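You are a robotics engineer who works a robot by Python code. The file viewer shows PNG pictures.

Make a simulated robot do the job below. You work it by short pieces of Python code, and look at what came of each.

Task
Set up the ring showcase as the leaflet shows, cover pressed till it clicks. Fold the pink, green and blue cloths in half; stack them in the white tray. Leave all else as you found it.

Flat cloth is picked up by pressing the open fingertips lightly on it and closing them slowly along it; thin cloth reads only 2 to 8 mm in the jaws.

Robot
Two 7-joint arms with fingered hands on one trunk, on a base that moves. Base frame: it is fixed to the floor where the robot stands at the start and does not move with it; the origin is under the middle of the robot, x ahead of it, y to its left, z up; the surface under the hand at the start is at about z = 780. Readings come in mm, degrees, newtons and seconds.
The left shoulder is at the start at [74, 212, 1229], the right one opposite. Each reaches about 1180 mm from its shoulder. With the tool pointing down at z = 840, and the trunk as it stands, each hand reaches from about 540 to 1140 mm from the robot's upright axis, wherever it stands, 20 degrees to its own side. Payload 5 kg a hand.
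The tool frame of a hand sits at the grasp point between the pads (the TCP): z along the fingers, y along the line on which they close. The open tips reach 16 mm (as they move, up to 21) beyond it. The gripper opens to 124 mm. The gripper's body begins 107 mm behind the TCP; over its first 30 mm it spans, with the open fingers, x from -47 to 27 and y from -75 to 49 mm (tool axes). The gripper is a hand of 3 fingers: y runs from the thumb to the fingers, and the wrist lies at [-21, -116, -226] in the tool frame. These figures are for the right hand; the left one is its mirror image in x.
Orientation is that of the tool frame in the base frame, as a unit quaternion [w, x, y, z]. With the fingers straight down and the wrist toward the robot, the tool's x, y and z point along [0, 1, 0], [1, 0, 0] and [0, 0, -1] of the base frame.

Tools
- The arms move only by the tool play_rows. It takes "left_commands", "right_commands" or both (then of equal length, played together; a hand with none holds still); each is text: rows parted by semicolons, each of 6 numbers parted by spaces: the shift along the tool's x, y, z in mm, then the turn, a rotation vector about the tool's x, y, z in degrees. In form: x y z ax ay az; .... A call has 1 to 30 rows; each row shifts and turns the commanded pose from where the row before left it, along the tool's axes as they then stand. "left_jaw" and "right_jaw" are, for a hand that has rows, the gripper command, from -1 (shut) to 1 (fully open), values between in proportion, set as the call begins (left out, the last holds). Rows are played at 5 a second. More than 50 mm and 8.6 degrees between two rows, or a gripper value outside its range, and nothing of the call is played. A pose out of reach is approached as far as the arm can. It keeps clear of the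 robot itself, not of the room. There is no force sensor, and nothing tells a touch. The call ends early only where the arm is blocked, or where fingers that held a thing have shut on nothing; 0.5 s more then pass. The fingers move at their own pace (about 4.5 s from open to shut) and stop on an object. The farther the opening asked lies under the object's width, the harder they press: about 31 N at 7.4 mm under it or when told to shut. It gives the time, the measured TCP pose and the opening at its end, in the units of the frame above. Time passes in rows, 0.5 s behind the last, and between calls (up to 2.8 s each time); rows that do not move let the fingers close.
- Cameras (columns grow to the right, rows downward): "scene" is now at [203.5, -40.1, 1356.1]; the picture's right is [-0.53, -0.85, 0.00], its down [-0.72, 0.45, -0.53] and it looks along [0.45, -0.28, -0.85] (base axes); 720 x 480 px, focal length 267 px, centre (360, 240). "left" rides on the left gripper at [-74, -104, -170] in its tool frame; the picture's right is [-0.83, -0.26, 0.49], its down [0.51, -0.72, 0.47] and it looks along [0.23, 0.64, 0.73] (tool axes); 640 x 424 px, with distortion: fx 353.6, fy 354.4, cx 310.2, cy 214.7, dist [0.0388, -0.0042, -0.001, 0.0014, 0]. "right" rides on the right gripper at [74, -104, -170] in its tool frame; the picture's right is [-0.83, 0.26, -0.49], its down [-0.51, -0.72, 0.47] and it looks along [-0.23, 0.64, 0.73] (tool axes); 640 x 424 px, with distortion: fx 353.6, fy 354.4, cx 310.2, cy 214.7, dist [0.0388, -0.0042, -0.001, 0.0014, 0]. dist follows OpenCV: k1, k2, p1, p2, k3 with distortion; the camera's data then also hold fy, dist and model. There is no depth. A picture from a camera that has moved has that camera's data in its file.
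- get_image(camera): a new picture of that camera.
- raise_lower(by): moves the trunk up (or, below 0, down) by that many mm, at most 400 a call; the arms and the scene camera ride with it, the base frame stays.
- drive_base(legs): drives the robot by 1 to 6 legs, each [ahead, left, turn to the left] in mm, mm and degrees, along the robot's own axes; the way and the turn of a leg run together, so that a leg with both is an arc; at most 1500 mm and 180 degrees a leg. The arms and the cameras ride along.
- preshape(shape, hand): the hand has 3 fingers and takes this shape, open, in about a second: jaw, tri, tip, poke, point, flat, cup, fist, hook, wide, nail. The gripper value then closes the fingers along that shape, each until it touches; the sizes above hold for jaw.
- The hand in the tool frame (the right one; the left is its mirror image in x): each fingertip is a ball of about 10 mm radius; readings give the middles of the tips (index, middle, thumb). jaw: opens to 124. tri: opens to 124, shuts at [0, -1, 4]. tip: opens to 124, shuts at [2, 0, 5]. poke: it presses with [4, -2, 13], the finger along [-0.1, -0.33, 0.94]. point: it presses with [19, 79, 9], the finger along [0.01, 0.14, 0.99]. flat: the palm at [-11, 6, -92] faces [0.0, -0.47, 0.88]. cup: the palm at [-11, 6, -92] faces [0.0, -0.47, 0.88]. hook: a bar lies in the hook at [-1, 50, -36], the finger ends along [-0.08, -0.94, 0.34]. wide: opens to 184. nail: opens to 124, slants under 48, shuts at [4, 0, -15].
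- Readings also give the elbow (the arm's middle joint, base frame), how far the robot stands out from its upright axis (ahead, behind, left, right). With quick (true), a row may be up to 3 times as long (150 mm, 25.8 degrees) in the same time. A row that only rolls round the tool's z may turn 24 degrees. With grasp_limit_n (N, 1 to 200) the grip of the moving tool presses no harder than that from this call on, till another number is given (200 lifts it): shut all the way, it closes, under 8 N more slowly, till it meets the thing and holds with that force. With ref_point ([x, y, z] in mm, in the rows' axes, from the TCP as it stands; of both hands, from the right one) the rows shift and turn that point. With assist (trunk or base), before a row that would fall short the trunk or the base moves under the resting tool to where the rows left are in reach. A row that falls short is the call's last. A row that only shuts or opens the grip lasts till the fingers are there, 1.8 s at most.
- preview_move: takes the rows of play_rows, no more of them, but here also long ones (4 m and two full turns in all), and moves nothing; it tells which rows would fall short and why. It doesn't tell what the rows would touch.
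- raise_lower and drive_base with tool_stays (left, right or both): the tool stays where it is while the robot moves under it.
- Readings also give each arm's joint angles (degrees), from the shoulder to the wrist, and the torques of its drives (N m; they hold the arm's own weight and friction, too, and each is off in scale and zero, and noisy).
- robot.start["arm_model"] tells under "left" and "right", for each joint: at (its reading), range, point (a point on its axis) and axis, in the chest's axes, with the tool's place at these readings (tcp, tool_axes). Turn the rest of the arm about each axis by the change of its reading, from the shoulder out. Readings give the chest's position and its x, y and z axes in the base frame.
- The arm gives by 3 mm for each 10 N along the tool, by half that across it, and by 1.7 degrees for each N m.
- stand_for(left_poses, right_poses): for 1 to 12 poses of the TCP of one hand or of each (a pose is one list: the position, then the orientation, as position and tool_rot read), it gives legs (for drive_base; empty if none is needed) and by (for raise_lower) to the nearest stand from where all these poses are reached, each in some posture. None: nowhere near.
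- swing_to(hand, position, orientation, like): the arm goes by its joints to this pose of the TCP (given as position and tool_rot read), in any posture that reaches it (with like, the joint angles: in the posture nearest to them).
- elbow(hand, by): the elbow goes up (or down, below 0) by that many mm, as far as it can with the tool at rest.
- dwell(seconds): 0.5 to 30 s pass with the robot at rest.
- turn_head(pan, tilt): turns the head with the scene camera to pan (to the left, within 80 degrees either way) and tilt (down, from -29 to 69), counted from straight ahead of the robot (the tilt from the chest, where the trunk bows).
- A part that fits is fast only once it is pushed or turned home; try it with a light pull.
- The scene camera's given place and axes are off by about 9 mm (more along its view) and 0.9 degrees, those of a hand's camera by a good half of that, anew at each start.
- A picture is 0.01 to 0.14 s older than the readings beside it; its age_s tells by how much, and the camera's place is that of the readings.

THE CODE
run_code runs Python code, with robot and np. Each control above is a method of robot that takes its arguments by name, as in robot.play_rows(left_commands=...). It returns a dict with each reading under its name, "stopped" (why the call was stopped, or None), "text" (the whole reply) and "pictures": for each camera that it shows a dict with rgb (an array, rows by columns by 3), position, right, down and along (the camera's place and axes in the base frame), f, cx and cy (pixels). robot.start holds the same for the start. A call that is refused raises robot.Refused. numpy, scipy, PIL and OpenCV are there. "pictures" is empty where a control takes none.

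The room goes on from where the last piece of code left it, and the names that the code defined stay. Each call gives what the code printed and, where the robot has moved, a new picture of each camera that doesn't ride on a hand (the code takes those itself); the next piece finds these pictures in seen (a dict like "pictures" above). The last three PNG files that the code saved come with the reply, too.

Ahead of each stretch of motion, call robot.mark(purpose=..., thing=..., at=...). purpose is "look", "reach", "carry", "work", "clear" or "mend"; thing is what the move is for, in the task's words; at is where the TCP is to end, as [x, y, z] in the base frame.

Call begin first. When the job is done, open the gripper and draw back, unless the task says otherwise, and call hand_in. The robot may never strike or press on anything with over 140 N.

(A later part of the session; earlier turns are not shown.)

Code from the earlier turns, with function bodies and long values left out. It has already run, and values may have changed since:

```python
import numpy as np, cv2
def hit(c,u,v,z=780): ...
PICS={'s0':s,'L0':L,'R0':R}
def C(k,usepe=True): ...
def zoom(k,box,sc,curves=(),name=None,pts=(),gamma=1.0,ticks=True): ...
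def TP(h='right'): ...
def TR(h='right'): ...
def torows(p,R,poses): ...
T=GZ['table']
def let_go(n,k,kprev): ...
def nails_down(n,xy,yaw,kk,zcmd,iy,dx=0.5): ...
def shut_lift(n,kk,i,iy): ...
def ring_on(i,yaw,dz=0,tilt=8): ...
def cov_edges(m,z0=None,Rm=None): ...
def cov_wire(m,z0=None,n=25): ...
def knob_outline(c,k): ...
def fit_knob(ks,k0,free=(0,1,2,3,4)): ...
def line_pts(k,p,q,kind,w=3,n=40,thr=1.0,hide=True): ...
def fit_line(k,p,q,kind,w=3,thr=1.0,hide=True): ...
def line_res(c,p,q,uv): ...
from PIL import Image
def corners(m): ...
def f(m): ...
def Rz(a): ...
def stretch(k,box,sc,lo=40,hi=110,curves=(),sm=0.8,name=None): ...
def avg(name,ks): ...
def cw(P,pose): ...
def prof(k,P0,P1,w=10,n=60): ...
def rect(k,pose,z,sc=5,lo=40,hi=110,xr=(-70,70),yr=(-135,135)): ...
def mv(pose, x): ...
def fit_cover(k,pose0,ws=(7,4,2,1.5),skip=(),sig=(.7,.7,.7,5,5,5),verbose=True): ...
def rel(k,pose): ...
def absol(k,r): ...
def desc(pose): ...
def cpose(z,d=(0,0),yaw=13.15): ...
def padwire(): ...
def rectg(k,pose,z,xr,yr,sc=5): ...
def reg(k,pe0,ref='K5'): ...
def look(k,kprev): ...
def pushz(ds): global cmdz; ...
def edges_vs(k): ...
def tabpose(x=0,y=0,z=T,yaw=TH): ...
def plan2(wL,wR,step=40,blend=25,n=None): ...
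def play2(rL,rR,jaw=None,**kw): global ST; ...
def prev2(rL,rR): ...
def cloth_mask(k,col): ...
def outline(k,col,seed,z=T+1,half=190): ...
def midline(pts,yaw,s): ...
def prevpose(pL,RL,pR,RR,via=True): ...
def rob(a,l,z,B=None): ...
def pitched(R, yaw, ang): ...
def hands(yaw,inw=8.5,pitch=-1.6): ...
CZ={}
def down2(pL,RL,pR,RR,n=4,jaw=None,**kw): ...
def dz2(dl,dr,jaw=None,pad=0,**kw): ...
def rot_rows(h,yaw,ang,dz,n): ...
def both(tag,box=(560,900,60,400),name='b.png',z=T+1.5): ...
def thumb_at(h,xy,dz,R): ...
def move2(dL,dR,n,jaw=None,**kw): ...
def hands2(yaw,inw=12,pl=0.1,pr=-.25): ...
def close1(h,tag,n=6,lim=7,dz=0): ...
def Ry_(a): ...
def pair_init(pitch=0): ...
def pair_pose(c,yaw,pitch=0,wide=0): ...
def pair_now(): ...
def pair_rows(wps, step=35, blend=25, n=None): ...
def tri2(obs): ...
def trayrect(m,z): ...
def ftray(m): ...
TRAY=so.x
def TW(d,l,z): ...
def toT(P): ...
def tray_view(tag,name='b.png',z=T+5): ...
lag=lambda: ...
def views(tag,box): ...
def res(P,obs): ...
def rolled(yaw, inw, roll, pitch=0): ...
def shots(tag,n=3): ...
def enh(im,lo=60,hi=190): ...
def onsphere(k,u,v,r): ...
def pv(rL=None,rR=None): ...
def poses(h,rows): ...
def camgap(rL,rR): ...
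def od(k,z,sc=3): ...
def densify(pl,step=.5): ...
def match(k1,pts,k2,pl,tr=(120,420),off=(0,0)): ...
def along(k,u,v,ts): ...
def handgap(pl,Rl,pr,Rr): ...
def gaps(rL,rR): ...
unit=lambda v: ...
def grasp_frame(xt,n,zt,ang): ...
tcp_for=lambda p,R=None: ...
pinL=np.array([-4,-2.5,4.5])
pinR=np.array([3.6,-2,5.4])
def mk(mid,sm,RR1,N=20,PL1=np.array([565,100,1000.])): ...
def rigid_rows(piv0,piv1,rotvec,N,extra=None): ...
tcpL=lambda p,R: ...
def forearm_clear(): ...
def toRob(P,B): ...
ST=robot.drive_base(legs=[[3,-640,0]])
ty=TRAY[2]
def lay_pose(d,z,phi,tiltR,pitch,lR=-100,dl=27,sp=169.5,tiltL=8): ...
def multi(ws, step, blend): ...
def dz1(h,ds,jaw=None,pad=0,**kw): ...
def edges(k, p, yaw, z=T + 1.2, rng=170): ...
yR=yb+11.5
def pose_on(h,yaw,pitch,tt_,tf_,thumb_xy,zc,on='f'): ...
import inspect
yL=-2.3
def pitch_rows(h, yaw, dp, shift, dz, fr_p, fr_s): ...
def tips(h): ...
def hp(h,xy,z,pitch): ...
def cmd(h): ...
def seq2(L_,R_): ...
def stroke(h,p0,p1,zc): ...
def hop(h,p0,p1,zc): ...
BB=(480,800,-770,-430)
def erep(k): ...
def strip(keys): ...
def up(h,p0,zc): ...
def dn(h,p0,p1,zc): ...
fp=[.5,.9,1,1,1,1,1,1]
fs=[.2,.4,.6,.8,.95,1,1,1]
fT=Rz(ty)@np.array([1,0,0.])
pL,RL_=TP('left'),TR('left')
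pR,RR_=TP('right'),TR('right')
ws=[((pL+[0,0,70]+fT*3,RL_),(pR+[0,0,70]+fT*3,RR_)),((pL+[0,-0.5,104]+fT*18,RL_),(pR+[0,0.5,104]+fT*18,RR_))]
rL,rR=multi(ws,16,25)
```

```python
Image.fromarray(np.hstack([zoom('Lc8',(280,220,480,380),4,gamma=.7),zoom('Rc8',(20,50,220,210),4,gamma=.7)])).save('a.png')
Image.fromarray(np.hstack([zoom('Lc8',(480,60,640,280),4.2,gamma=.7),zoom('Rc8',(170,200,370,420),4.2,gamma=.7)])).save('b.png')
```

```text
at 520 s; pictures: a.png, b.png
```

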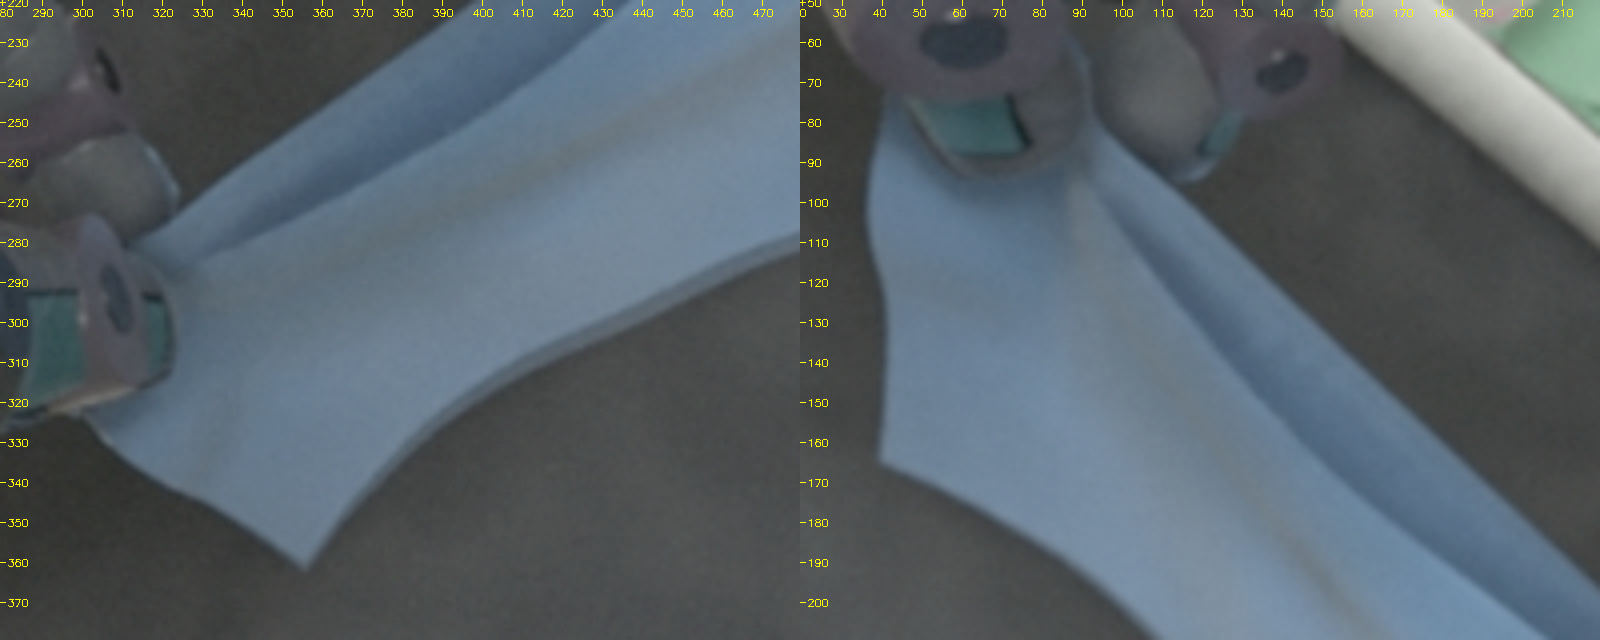

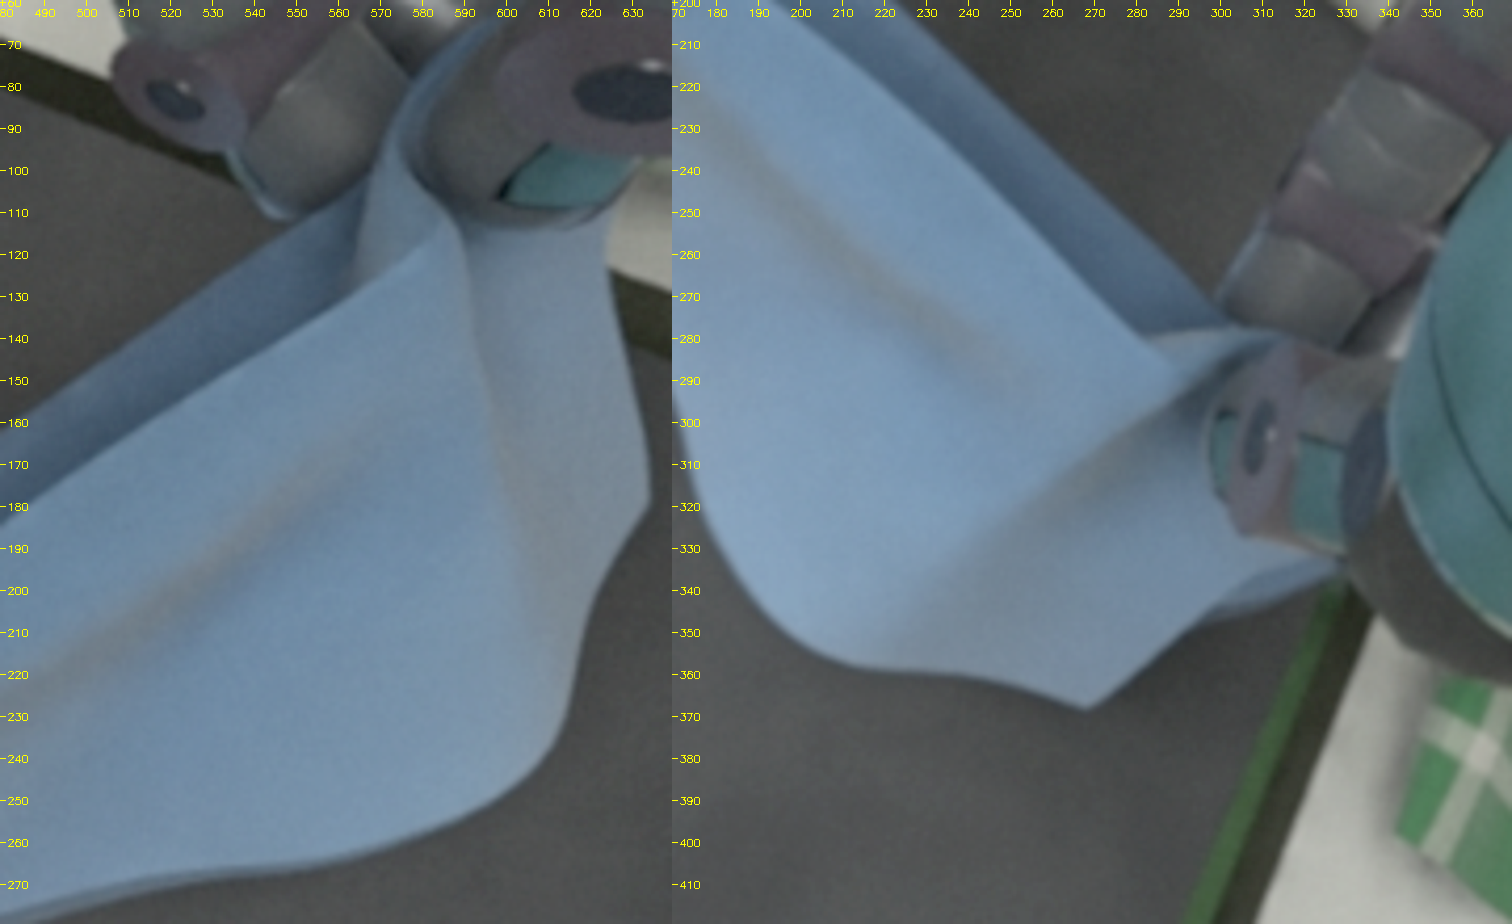

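```python
NL=tri2([('Lc8',355.7,362),('Rc8',39.5,165),('Sc8',306.6,247.6)]);NR=tri2([('Lc8',634,180),('Rc8',268.5,368),('Sc8',393.7,238.6)])
pl=TP('left')+TR('left')@pinL;pr=TP('right')+TR('right')@pinR
print(np.round(toT(NL),1),np.round(toT(NR),1),np.round(toT(pl),1),np.round(toT(pr),1),np.linalg.norm(pl-pr))
print(np.round(toT(tri2([('Lc8',355.7,362),('Rc8',39.5,165)])),1),np.round(toT(tri2([('Lc8',634,180),('Rc8',268.5,368)])),1))
print(TRAY,ty)
P=(TW(0,0,0),Rz(TRAY[2]))
ims=[rect(h+'c8',P,T+8,sc=2.2,lo=0,hi=230,xr=(-30,220),yr=(-170,170)) for h in 'LR']
Image.fromarray(np.hstack(ims)).save('b.png')
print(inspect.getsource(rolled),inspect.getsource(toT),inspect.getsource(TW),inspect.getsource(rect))
```

```text
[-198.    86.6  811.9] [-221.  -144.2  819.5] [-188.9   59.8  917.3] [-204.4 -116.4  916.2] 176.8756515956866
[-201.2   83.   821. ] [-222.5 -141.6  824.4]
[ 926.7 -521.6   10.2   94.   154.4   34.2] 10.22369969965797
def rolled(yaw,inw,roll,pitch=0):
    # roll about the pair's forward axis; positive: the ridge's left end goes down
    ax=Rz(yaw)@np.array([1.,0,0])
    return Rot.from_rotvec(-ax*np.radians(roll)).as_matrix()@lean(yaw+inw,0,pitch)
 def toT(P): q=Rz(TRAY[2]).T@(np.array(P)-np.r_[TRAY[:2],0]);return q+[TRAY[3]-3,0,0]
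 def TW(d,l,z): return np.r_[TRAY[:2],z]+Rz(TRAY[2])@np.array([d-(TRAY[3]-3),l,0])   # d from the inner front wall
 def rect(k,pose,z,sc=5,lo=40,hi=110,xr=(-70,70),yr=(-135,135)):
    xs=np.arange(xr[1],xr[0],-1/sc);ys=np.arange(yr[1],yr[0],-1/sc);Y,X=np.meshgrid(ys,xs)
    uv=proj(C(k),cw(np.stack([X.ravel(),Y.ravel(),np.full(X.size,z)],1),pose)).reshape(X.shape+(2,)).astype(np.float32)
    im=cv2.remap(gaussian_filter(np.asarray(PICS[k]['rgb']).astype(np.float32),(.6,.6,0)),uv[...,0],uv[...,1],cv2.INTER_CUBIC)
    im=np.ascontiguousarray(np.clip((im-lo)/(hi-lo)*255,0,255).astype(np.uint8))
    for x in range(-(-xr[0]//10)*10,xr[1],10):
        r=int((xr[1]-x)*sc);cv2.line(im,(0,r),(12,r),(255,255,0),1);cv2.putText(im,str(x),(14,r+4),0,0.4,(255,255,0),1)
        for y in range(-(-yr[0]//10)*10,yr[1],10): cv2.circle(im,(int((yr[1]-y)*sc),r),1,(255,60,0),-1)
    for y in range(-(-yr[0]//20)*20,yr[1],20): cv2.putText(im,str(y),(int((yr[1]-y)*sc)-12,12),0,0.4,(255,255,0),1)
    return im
at 520 s; pictures: b.png
```

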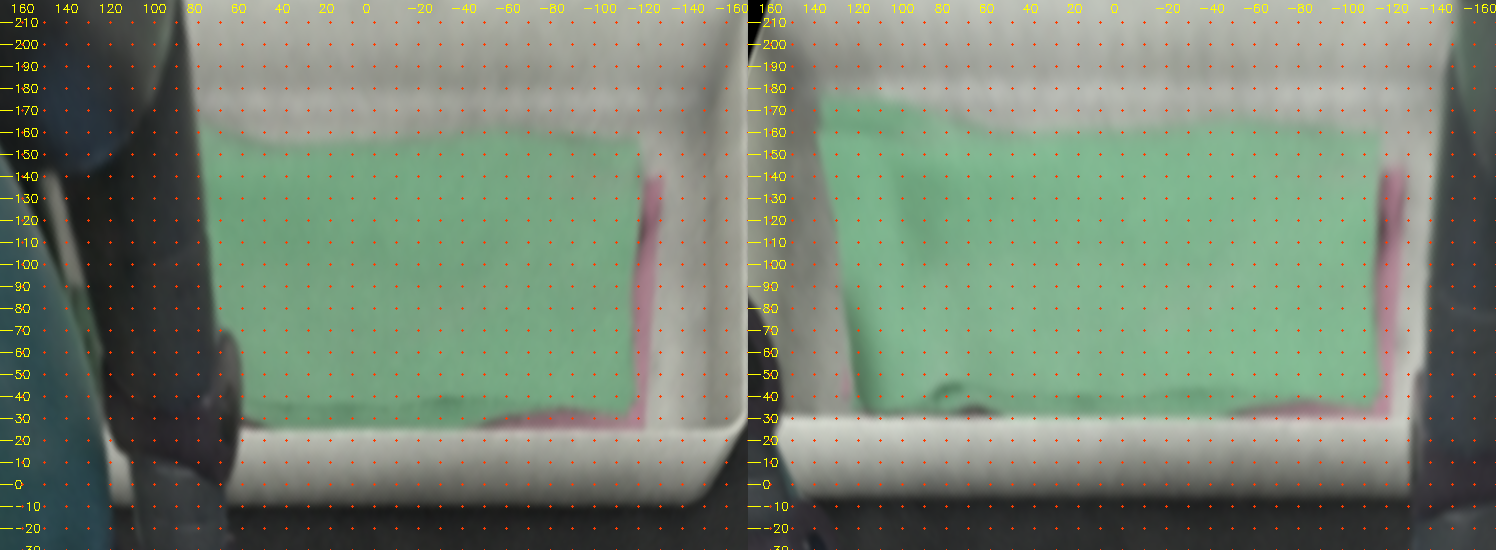

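```python
c0,y0,sp=pair_init();print(c0,y0,sp,np.round(toT(c0),1))
off=c0-(pl+pr)/2;print(off)
def pc(d,z,l=7): return TW(d,l,z)+off
W1=[(c0,y0,0,0),(pc(-120,918,-5),8.5,0,0),(pc(-52,900),ty,0,0),(pc(-5,868),ty,0,0)]
W2=W1+[(pc(70,849),ty,0,0),(pc(106,838),ty,0,0),(pc(124,814),ty,0,0)]
for W in (W1,W2):
    rL,rR=pair_rows(W,step=28,blend=30);print(len(rL),min(gaps(rL,rR)));print('\n'.join(pv(rL,rR)))
print(forearm_clear(),np.round(toT(ST['right_elbow'])),np.round(toT(ST['left_elbow'])))
```

```text
[ 651.6 -599.9  921.6] 5.191601301779793 183.45282772418642 [-193.6  -28.2  921.6]
[3.  0.6 4.9]
10 31
every row is in reach
left fingertips at the last pose, as now bent (base frame): [[829.0, -448.0, 870.0], [819.0, -424.0, 870.0], [811.0, -442.0, 870.0]]
right fingertips at the last pose, as now bent (base frame): [[859.0, -612.0, 869.0], [866.0, -631.0, 869.0], [844.0, -625.0, 872.0]]
15 31
every row is in reach
left fingertips at the last pose, as now bent (base frame): [[956.0, -425.0, 816.0], [946.0, -401.0, 816.0], [938.0, -419.0, 816.0]]
right fingertips at the last pose, as now bent (base frame): [[987.0, -589.0, 816.0], [993.0, -608.0, 815.0], [972.0, -602.0, 819.0]]
{'left': [[331.0, -105.0, 1263.0], [441.0, -313.0, 1200.0], [530.0, -484.0, 1149.0]], 'right': [[442.0, -1171.0, 1222.0], [508.0, -940.0, 1182.0], [563.0, -751.0, 1149.0]]} [-501. -553. 1222.] [-421.  516. 1263.]
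at 521 s; pictures: scene
```

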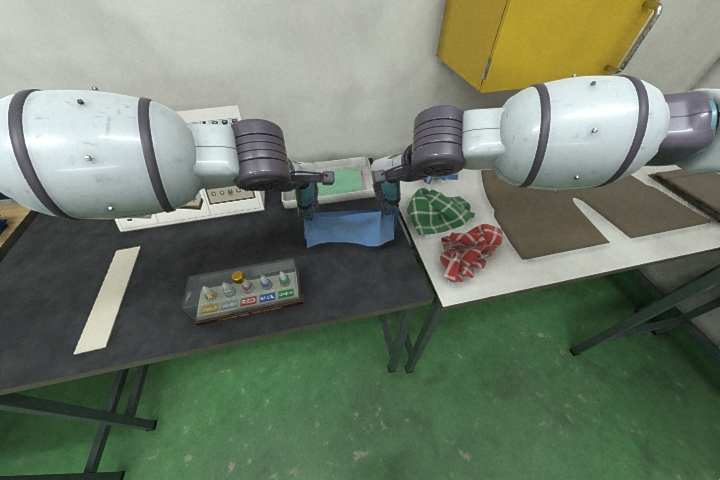

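```python
robot.mark(purpose='carry',thing='blue cloth',at=[float(v) for v in TW(126,-84,818)])
rL,rR=pair_rows(W2[:-1],step=26,blend=30);print(len(rL))
play2(rL,rR,0)
print(np.round(toT(TP('left')),1),np.round(toT(TP('right')),1),np.round(toT(ST['right_elbow'])))
tray_view('c9',z=T+11)
```

```text
15
left t 524.1 p [ 926.9 -420.8  844.7] yaw 2.8 z-axis [-0.006, 0.003, -1.0] gap 0.0 [[-8.0, 11.5, 3.8], [17.3, 1.8, 4.5], [-0.8, -6.0, 4.0]] q [115.3, 17.8, -106.6, 59.2, 70.0, -44.4, 45.9] tau [49.54, 0.43, 19.85, -8.98, -0.68, 1.46, 0.59] stopped None
right t 524.1 p [ 959.8 -601.   844. ] yaw 25.3 z-axis [-0.015, -0.005, -1.0] gap 4.8 [[3.8, 11.8, 3.3], [-15.5, 9.7, 3.8], [-1.2, -7.7, 0.6]] q [112.4, 28.5, -100.2, 62.6, 73.4, -43.3, 30.8] tau [49.37, 1.84, 17.91, -0.51, -0.84, 0.97, 0.26] stopped None
[109.1  99.2 844.7] [109.5 -84.  844. ] [-360. -360. 1175.]
at 524 s; pictures: scene, b.png, a.png
```

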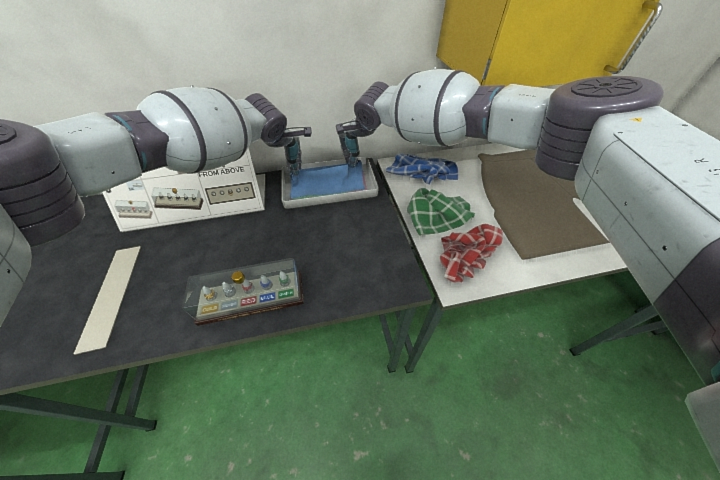

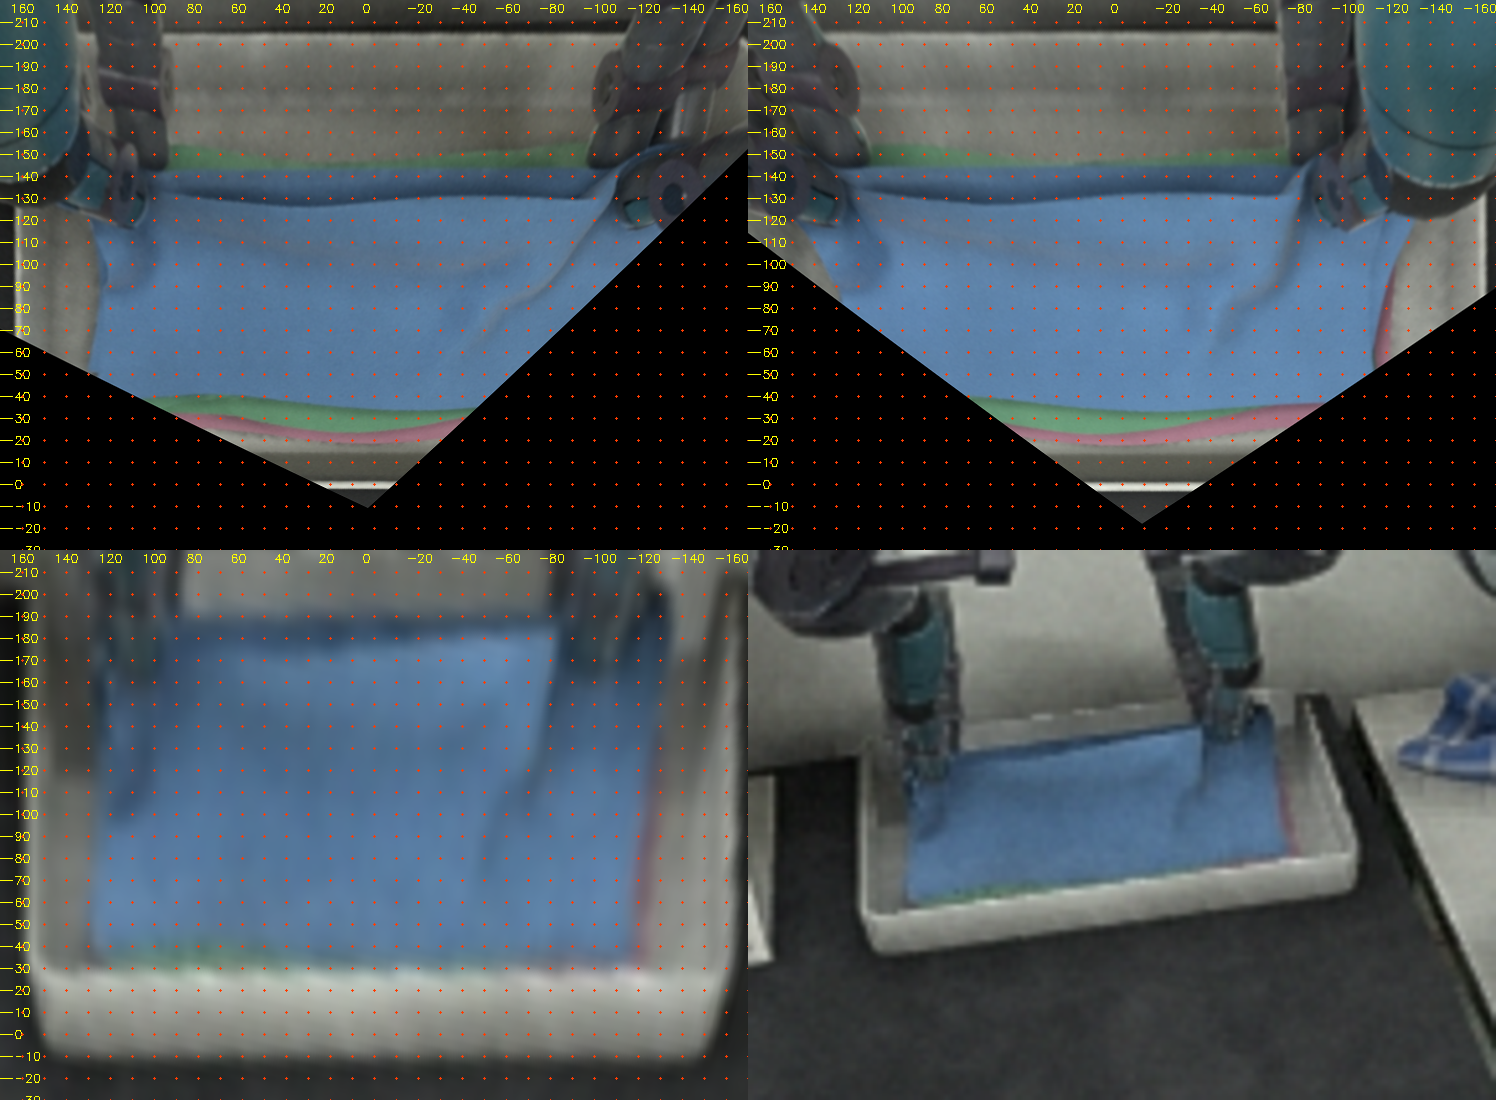

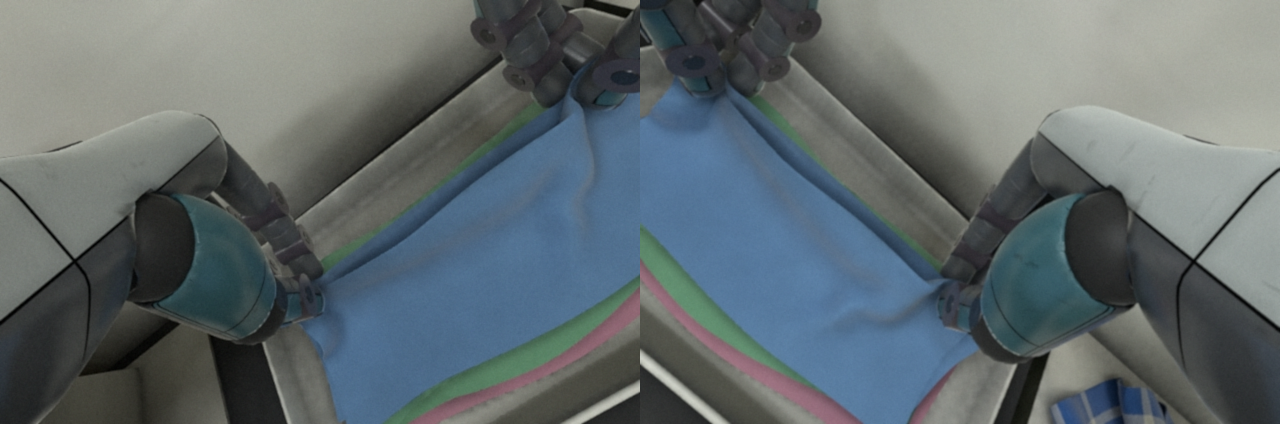

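```python
c0,y0,sp=pair_init()
rL,rR=pair_rows([(c0,y0,0,0),(pc(117,826),ty,0,0),(pc(122,811),ty,0,0)],step=10,blend=10);print(len(rL))
play2(rL,rR,0)
print(np.round(toT(TP('left')),1),np.round(toT(TP('right')),1))
robot.mark(purpose='clear',thing='blue cloth',at=[float(v) for v in TW(122,-84,818)])
play2([np.zeros(6)]*4,[np.zeros(6)]*4,(26,28))
tray_view('d0',z=T+11)
```

```text
5
left t 525.5 p [ 943.  -418.6  815.2] yaw 2.8 z-axis [-0.007, 0.001, -1.0] gap 0.0 [[-8.0, 11.5, 3.8], [17.3, 1.8, 4.5], [-0.8, -6.0, 4.0]] q [112.3, 15.0, -105.5, 52.6, 71.1, -42.6, 42.0] tau [50.94, 0.16, 15.48, -6.56, -0.52, 1.34, 0.68] stopped None
right t 525.5 p [ 975.4 -598.3  815.3] yaw 25.3 z-axis [-0.017, -0.004, -1.0] gap 4.8 [[3.8, 11.8, 3.3], [-15.5, 9.7, 3.8], [-1.2, -7.7, 0.6]] q [109.8, 25.7, -99.0, 56.5, 74.8, -41.6, 26.8] tau [50.91, 1.46, 17.23, 0.07, -0.63, 1.12, 0.28] stopped None
[125.3  98.5 815.2] [125.3 -84.1 815.3]
left t 527.1 p [ 942.8 -418.8  815.7] yaw 2.8 z-axis [-0.006, 0.003, -1.0] gap 27.2 [[-8.4, 22.0, 4.3], [15.3, 22.1, 5.3], [0.0, -24.3, 2.9]] q [112.3, 15.0, -105.5, 52.7, 70.9, -42.5, 42.1] tau [50.24, -1.64, 18.03, -7.19, -0.32, 1.41, 0.57] stopped None
right t 527.1 p [ 975.1 -598.7  815.6] yaw 25.3 z-axis [-0.015, -0.005, -1.0] gap 28.6 [[8.4, 24.0, 5.2], [-16.1, 23.3, 4.8], [-0.6, -25.3, 2.5]] q [109.8, 25.8, -99.0, 56.6, 74.7, -41.6, 27.0] tau [50.47, -0.39, 17.5, 0.18, -0.38, 1.18, 0.32] stopped None
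at 527 s; pictures: scene, b.png, a.png
```

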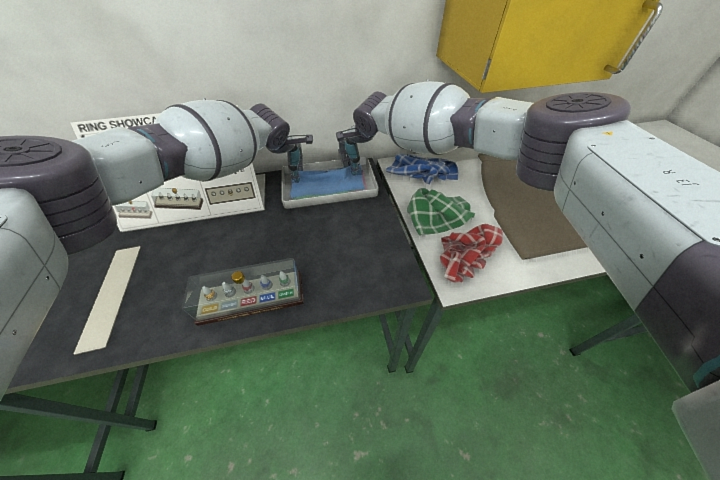

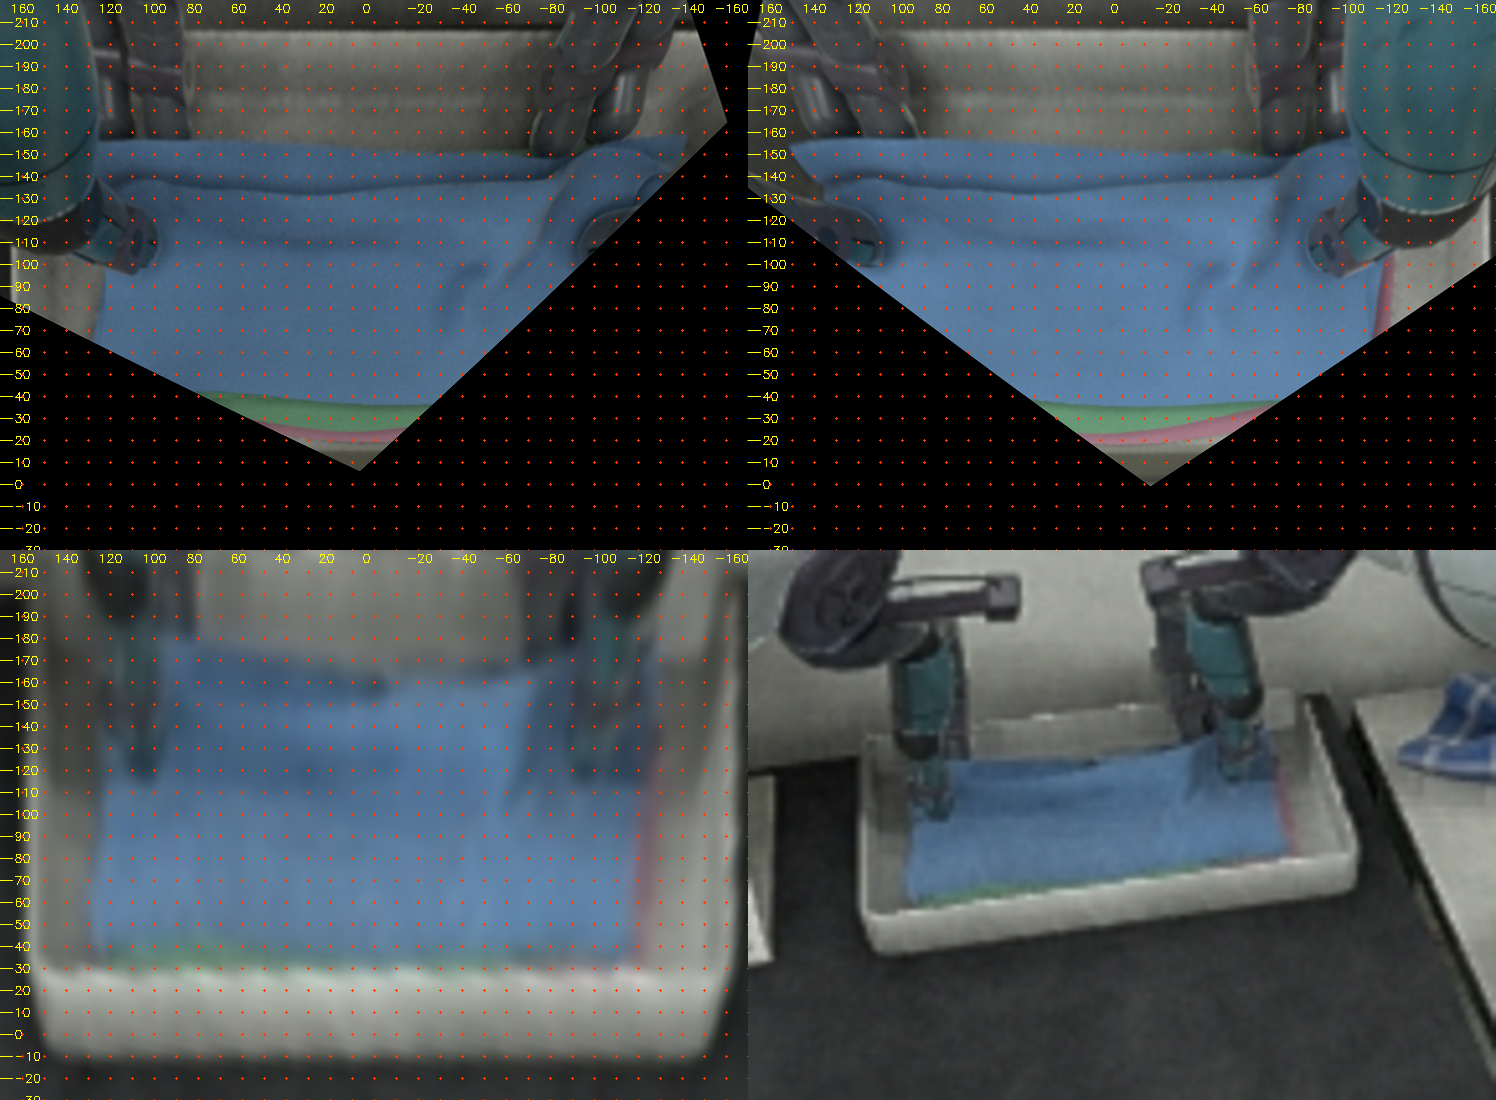

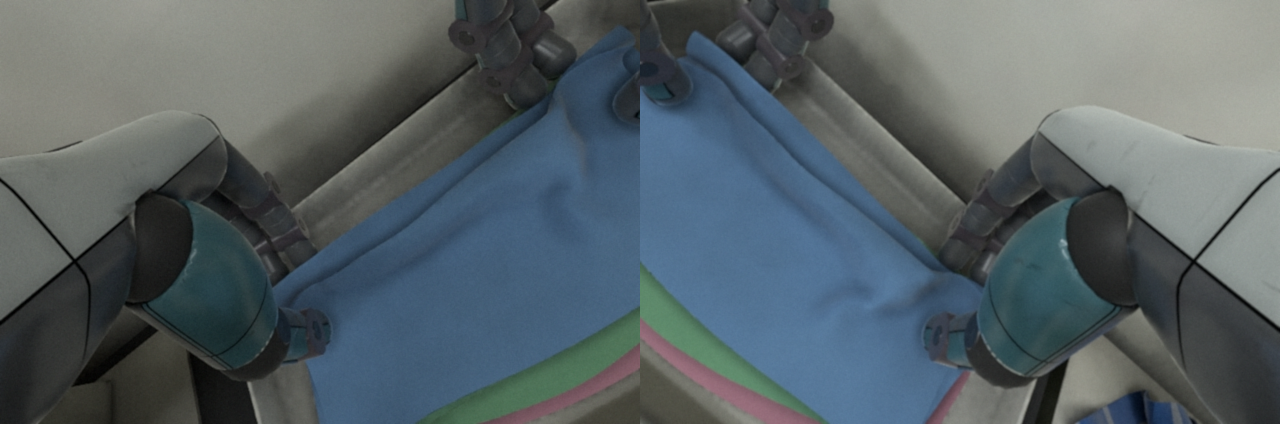

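```python
robot.mark(purpose='clear',thing='blue cloth',at=[float(v) for v in TW(100,-84,885)])
pL,RL_=TP('left'),TR('left');pR,RR_=TP('right'),TR('right')
W=[(0.5,0),(1,0.5),(1.5,2),(1.5,6),(1,14),(-1,26),(-5,40),(-12,54),(-20,65),(-25,70)]
rL=torows(pL,RL_,[(pL+fT*a+[0,0,b],RL_) for a,b in W]);rR=torows(pR,RR_,[(pR+fT*a+[0,0,b],RR_) for a,b in W])
play2(rL,rR,44)
tray_view('d1',z=T+13)
```

```text
left t 530.1 p [ 918.6 -422.4  885.7] yaw 2.8 z-axis [-0.006, 0.003, -1.0] gap 44.2 [[-8.1, 31.1, 5.0], [15.4, 33.0, 4.9], [-0.6, -33.3, 3.1]] q [117.9, 19.7, -105.4, 63.5, 69.8, -47.5, 46.9] tau [48.79, -1.75, 21.21, -8.65, -0.39, 1.27, 0.6] stopped None
right t 530.1 p [ 950.7 -603.8  885.2] yaw 25.3 z-axis [-0.015, -0.005, -1.0] gap 43.1 [[7.8, 30.5, 4.8], [-15.5, 31.2, 5.2], [0.0, -33.2, 2.8]] q [115.0, 30.6, -99.3, 67.1, 73.0, -46.4, 32.4] tau [48.64, -0.68, 20.45, -0.22, -0.46, 1.09, 0.32] stopped None
at 530 s; pictures: scene, b.png, a.png
```

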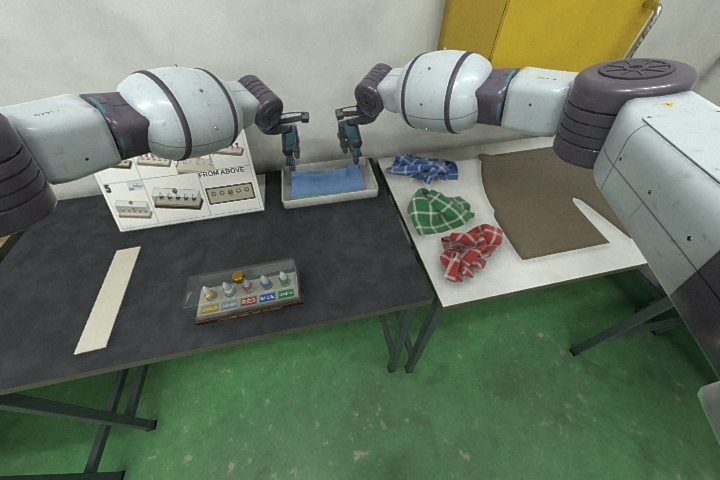

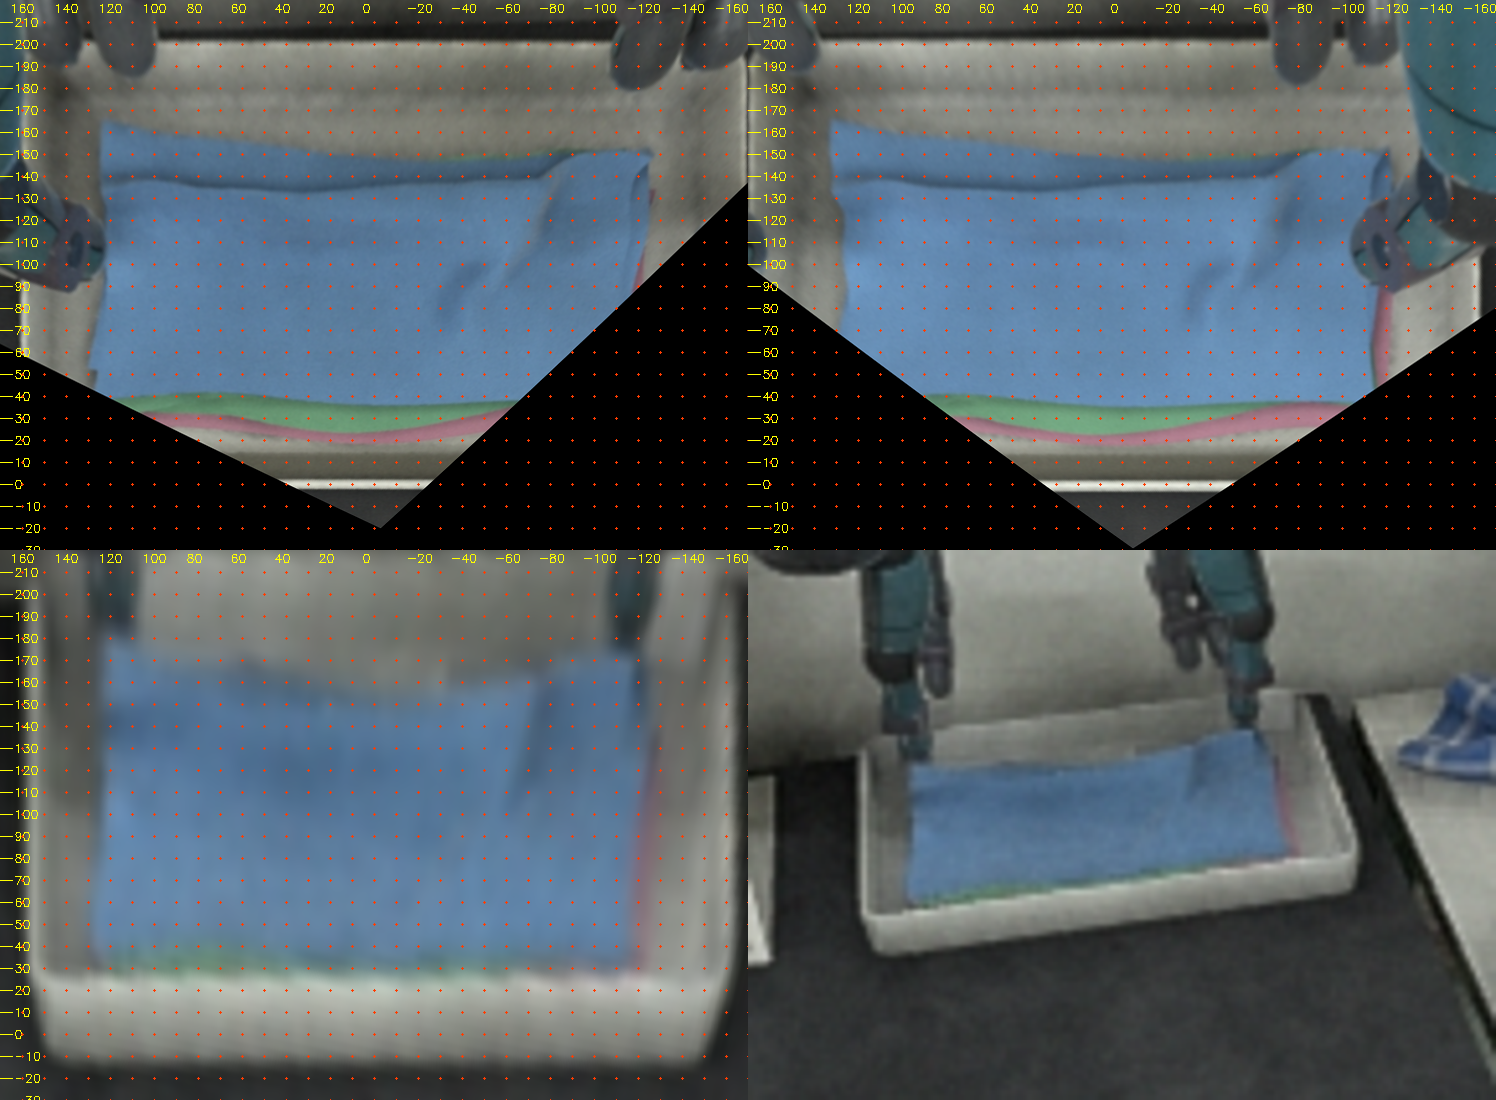

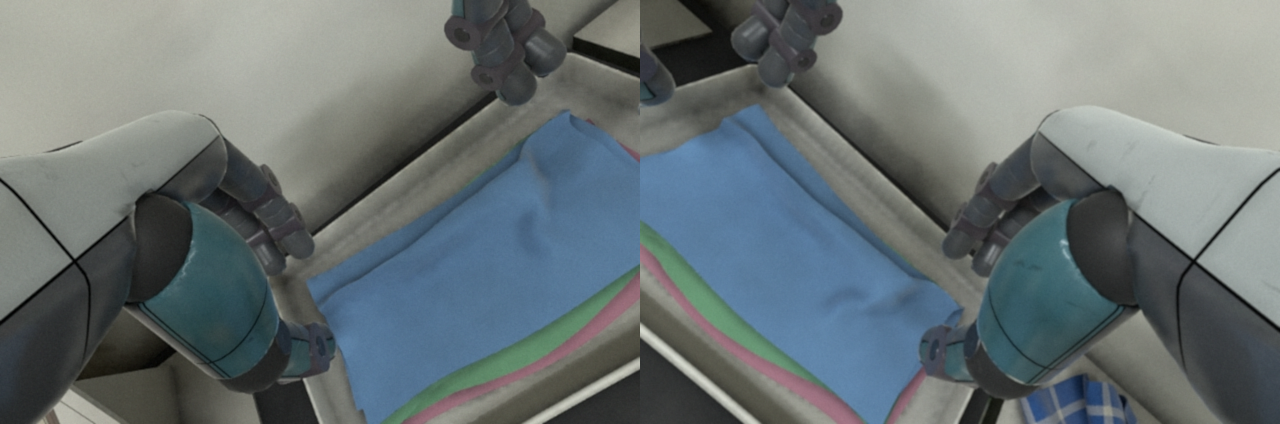

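```python
shots('d2',4)
Image.fromarray(np.hstack([zoom('Ld2',(490,80,640,230),5.4,gamma=.8),zoom('Rd2',(200,240,350,390),5.4,gamma=.8)])).save('a.png')
Image.fromarray(np.hstack([zoom('Ld2',(280,260,440,420),5,gamma=.8),zoom('Rd2',(0,80,160,240),5,gamma=.8)])).save('b.png')
Image.fromarray(zoom('Sd2',(275,150,385,215),12)).save('c.png')
```

```text
at 530 s; pictures: a.png, b.png, c.png
```

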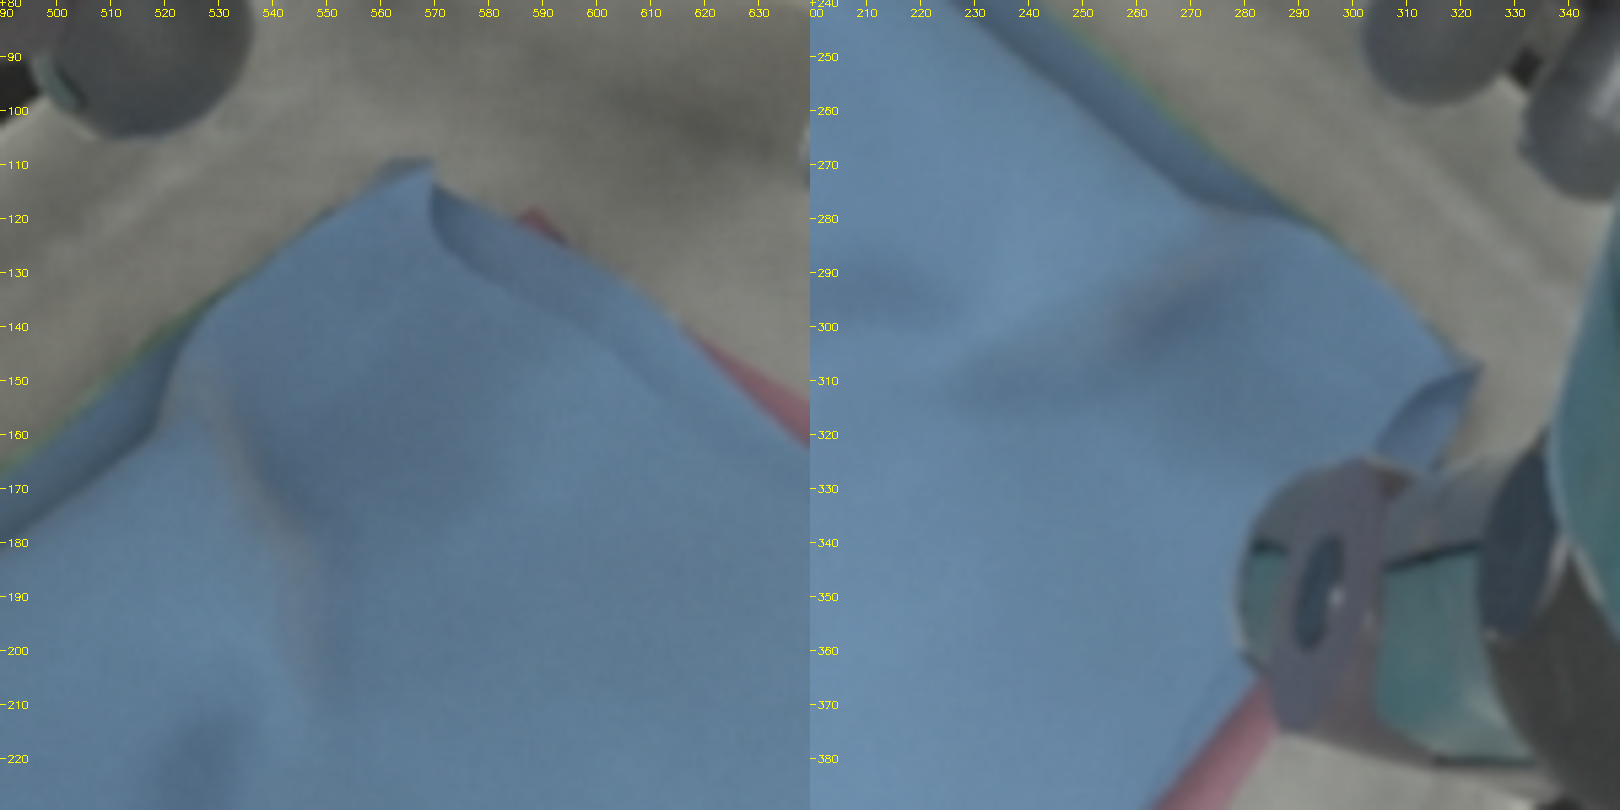

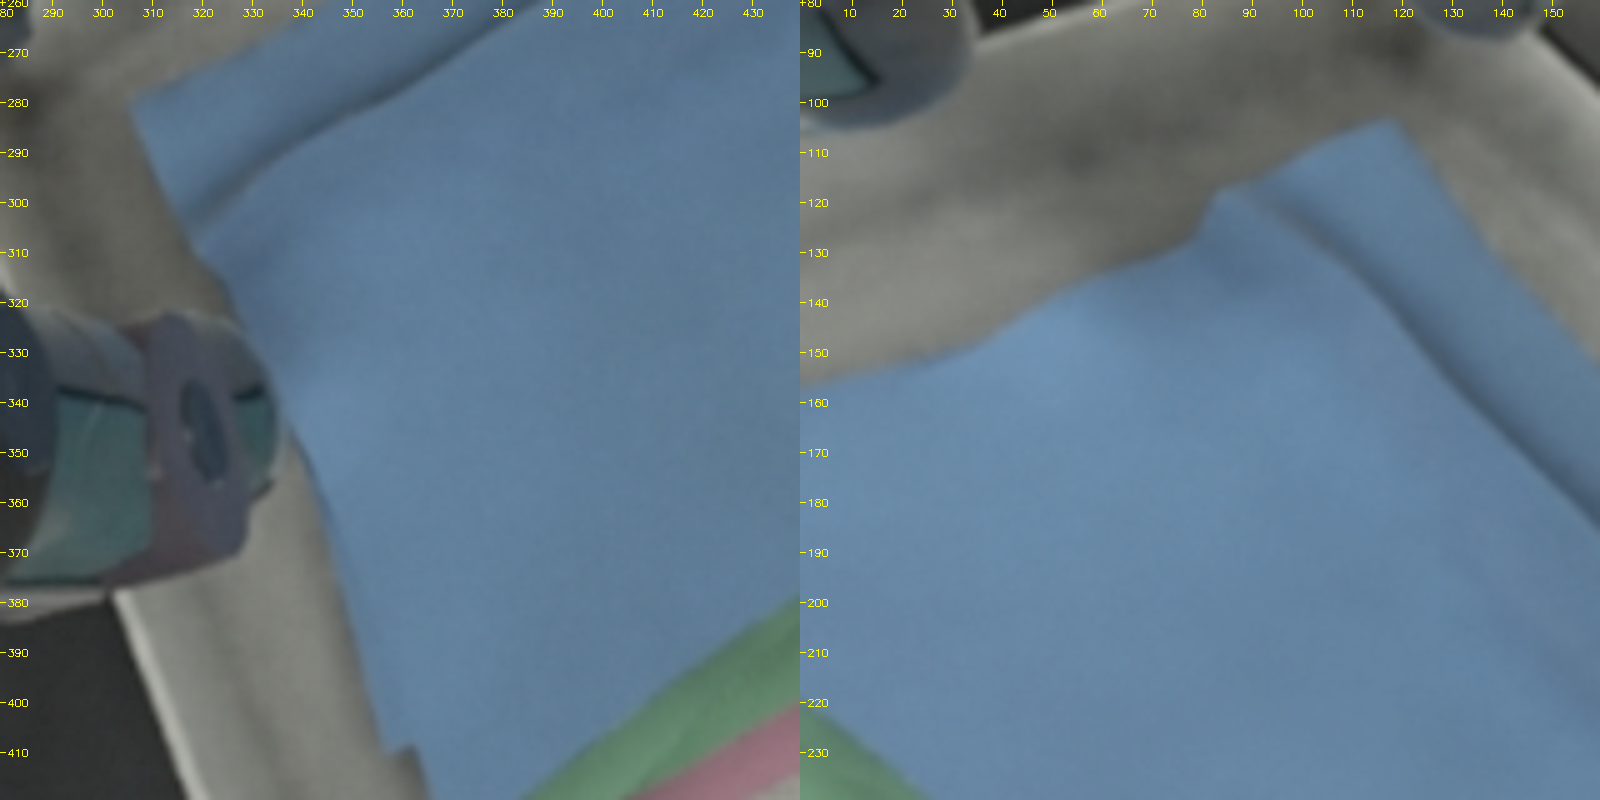

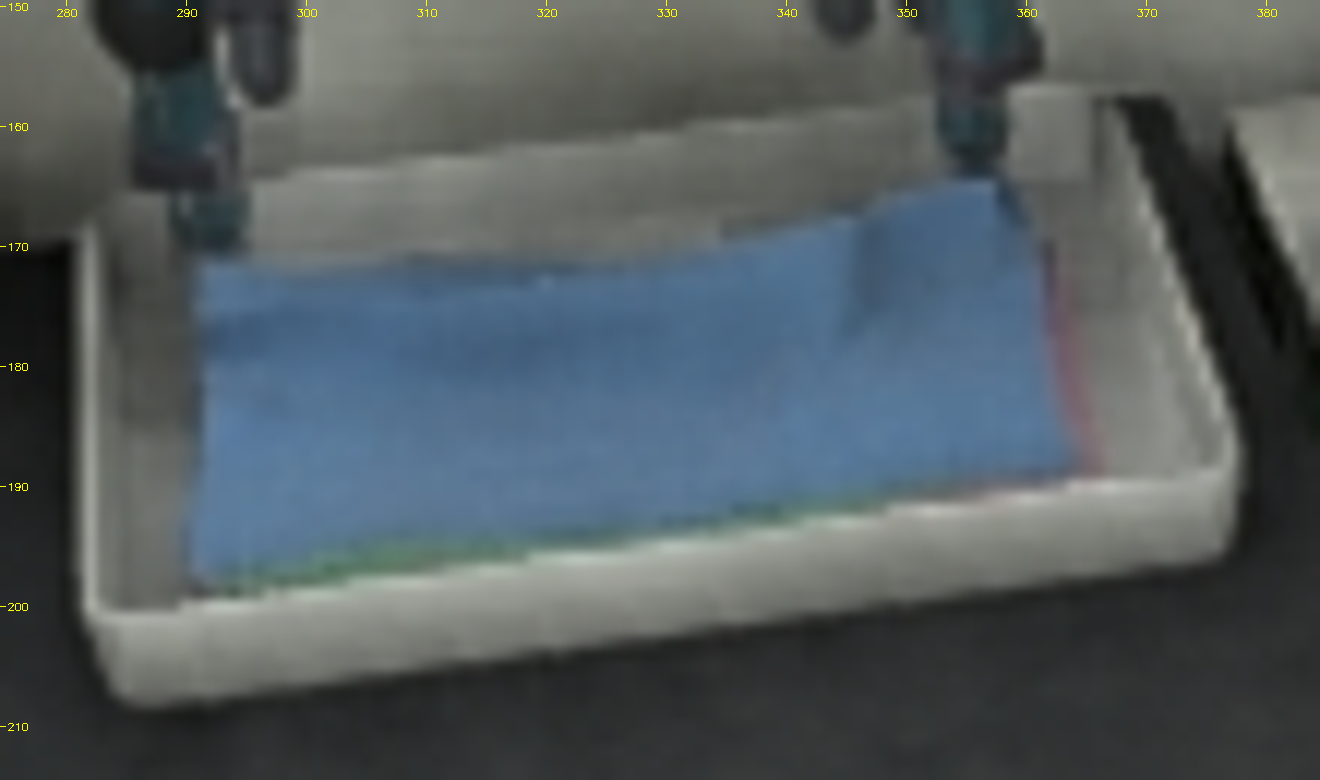

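```python
for nm,o in dict(RR=[('Ld2',569.5,110.5),('Rd2',323,308),('Sd2',357.5,164.6)],LRr=[('Ld2',305.5,280.5),('Rd2',118.5,103.5),('Sd2',291,171.2)],kink=[('Ld2',518,160),('Rd2',270,277)],Lt=[('Ld2',318,308),('Rd2',84,117)]).items():
    print(nm,np.round(toT(tri2(o)),1),np.round(toT(tri2(o[:2])),1))
for nm,k,u,v in (('bottom FL','Ld2',357,410.5),('top FL','Sd2',291.5,198.8),('FR','Sd2',364,188.7)):
    print(nm,np.round(toT(hit(C(k),u,v,T+11)),1))
print(T)
```

```text
RR [ 135.5 -112.6  816. ] [ 136.8 -113.6  813.5]
LRr [152.4 118.4 811.6] [148.2 115.  817.8]
kink [124.2 -63.7 818. ] [124.2 -63.7 818. ]
Lt [118.9 114.5 820.1] [118.9 114.5 820.1]
bottom FL [ 53.1 130.8 789.9]
top FL [ 32.7 125.3 789.9]
FR [  33.9 -115.5  789.9]
778.881489144266
at 530 s; pictures: none, as the robot has not moved
```

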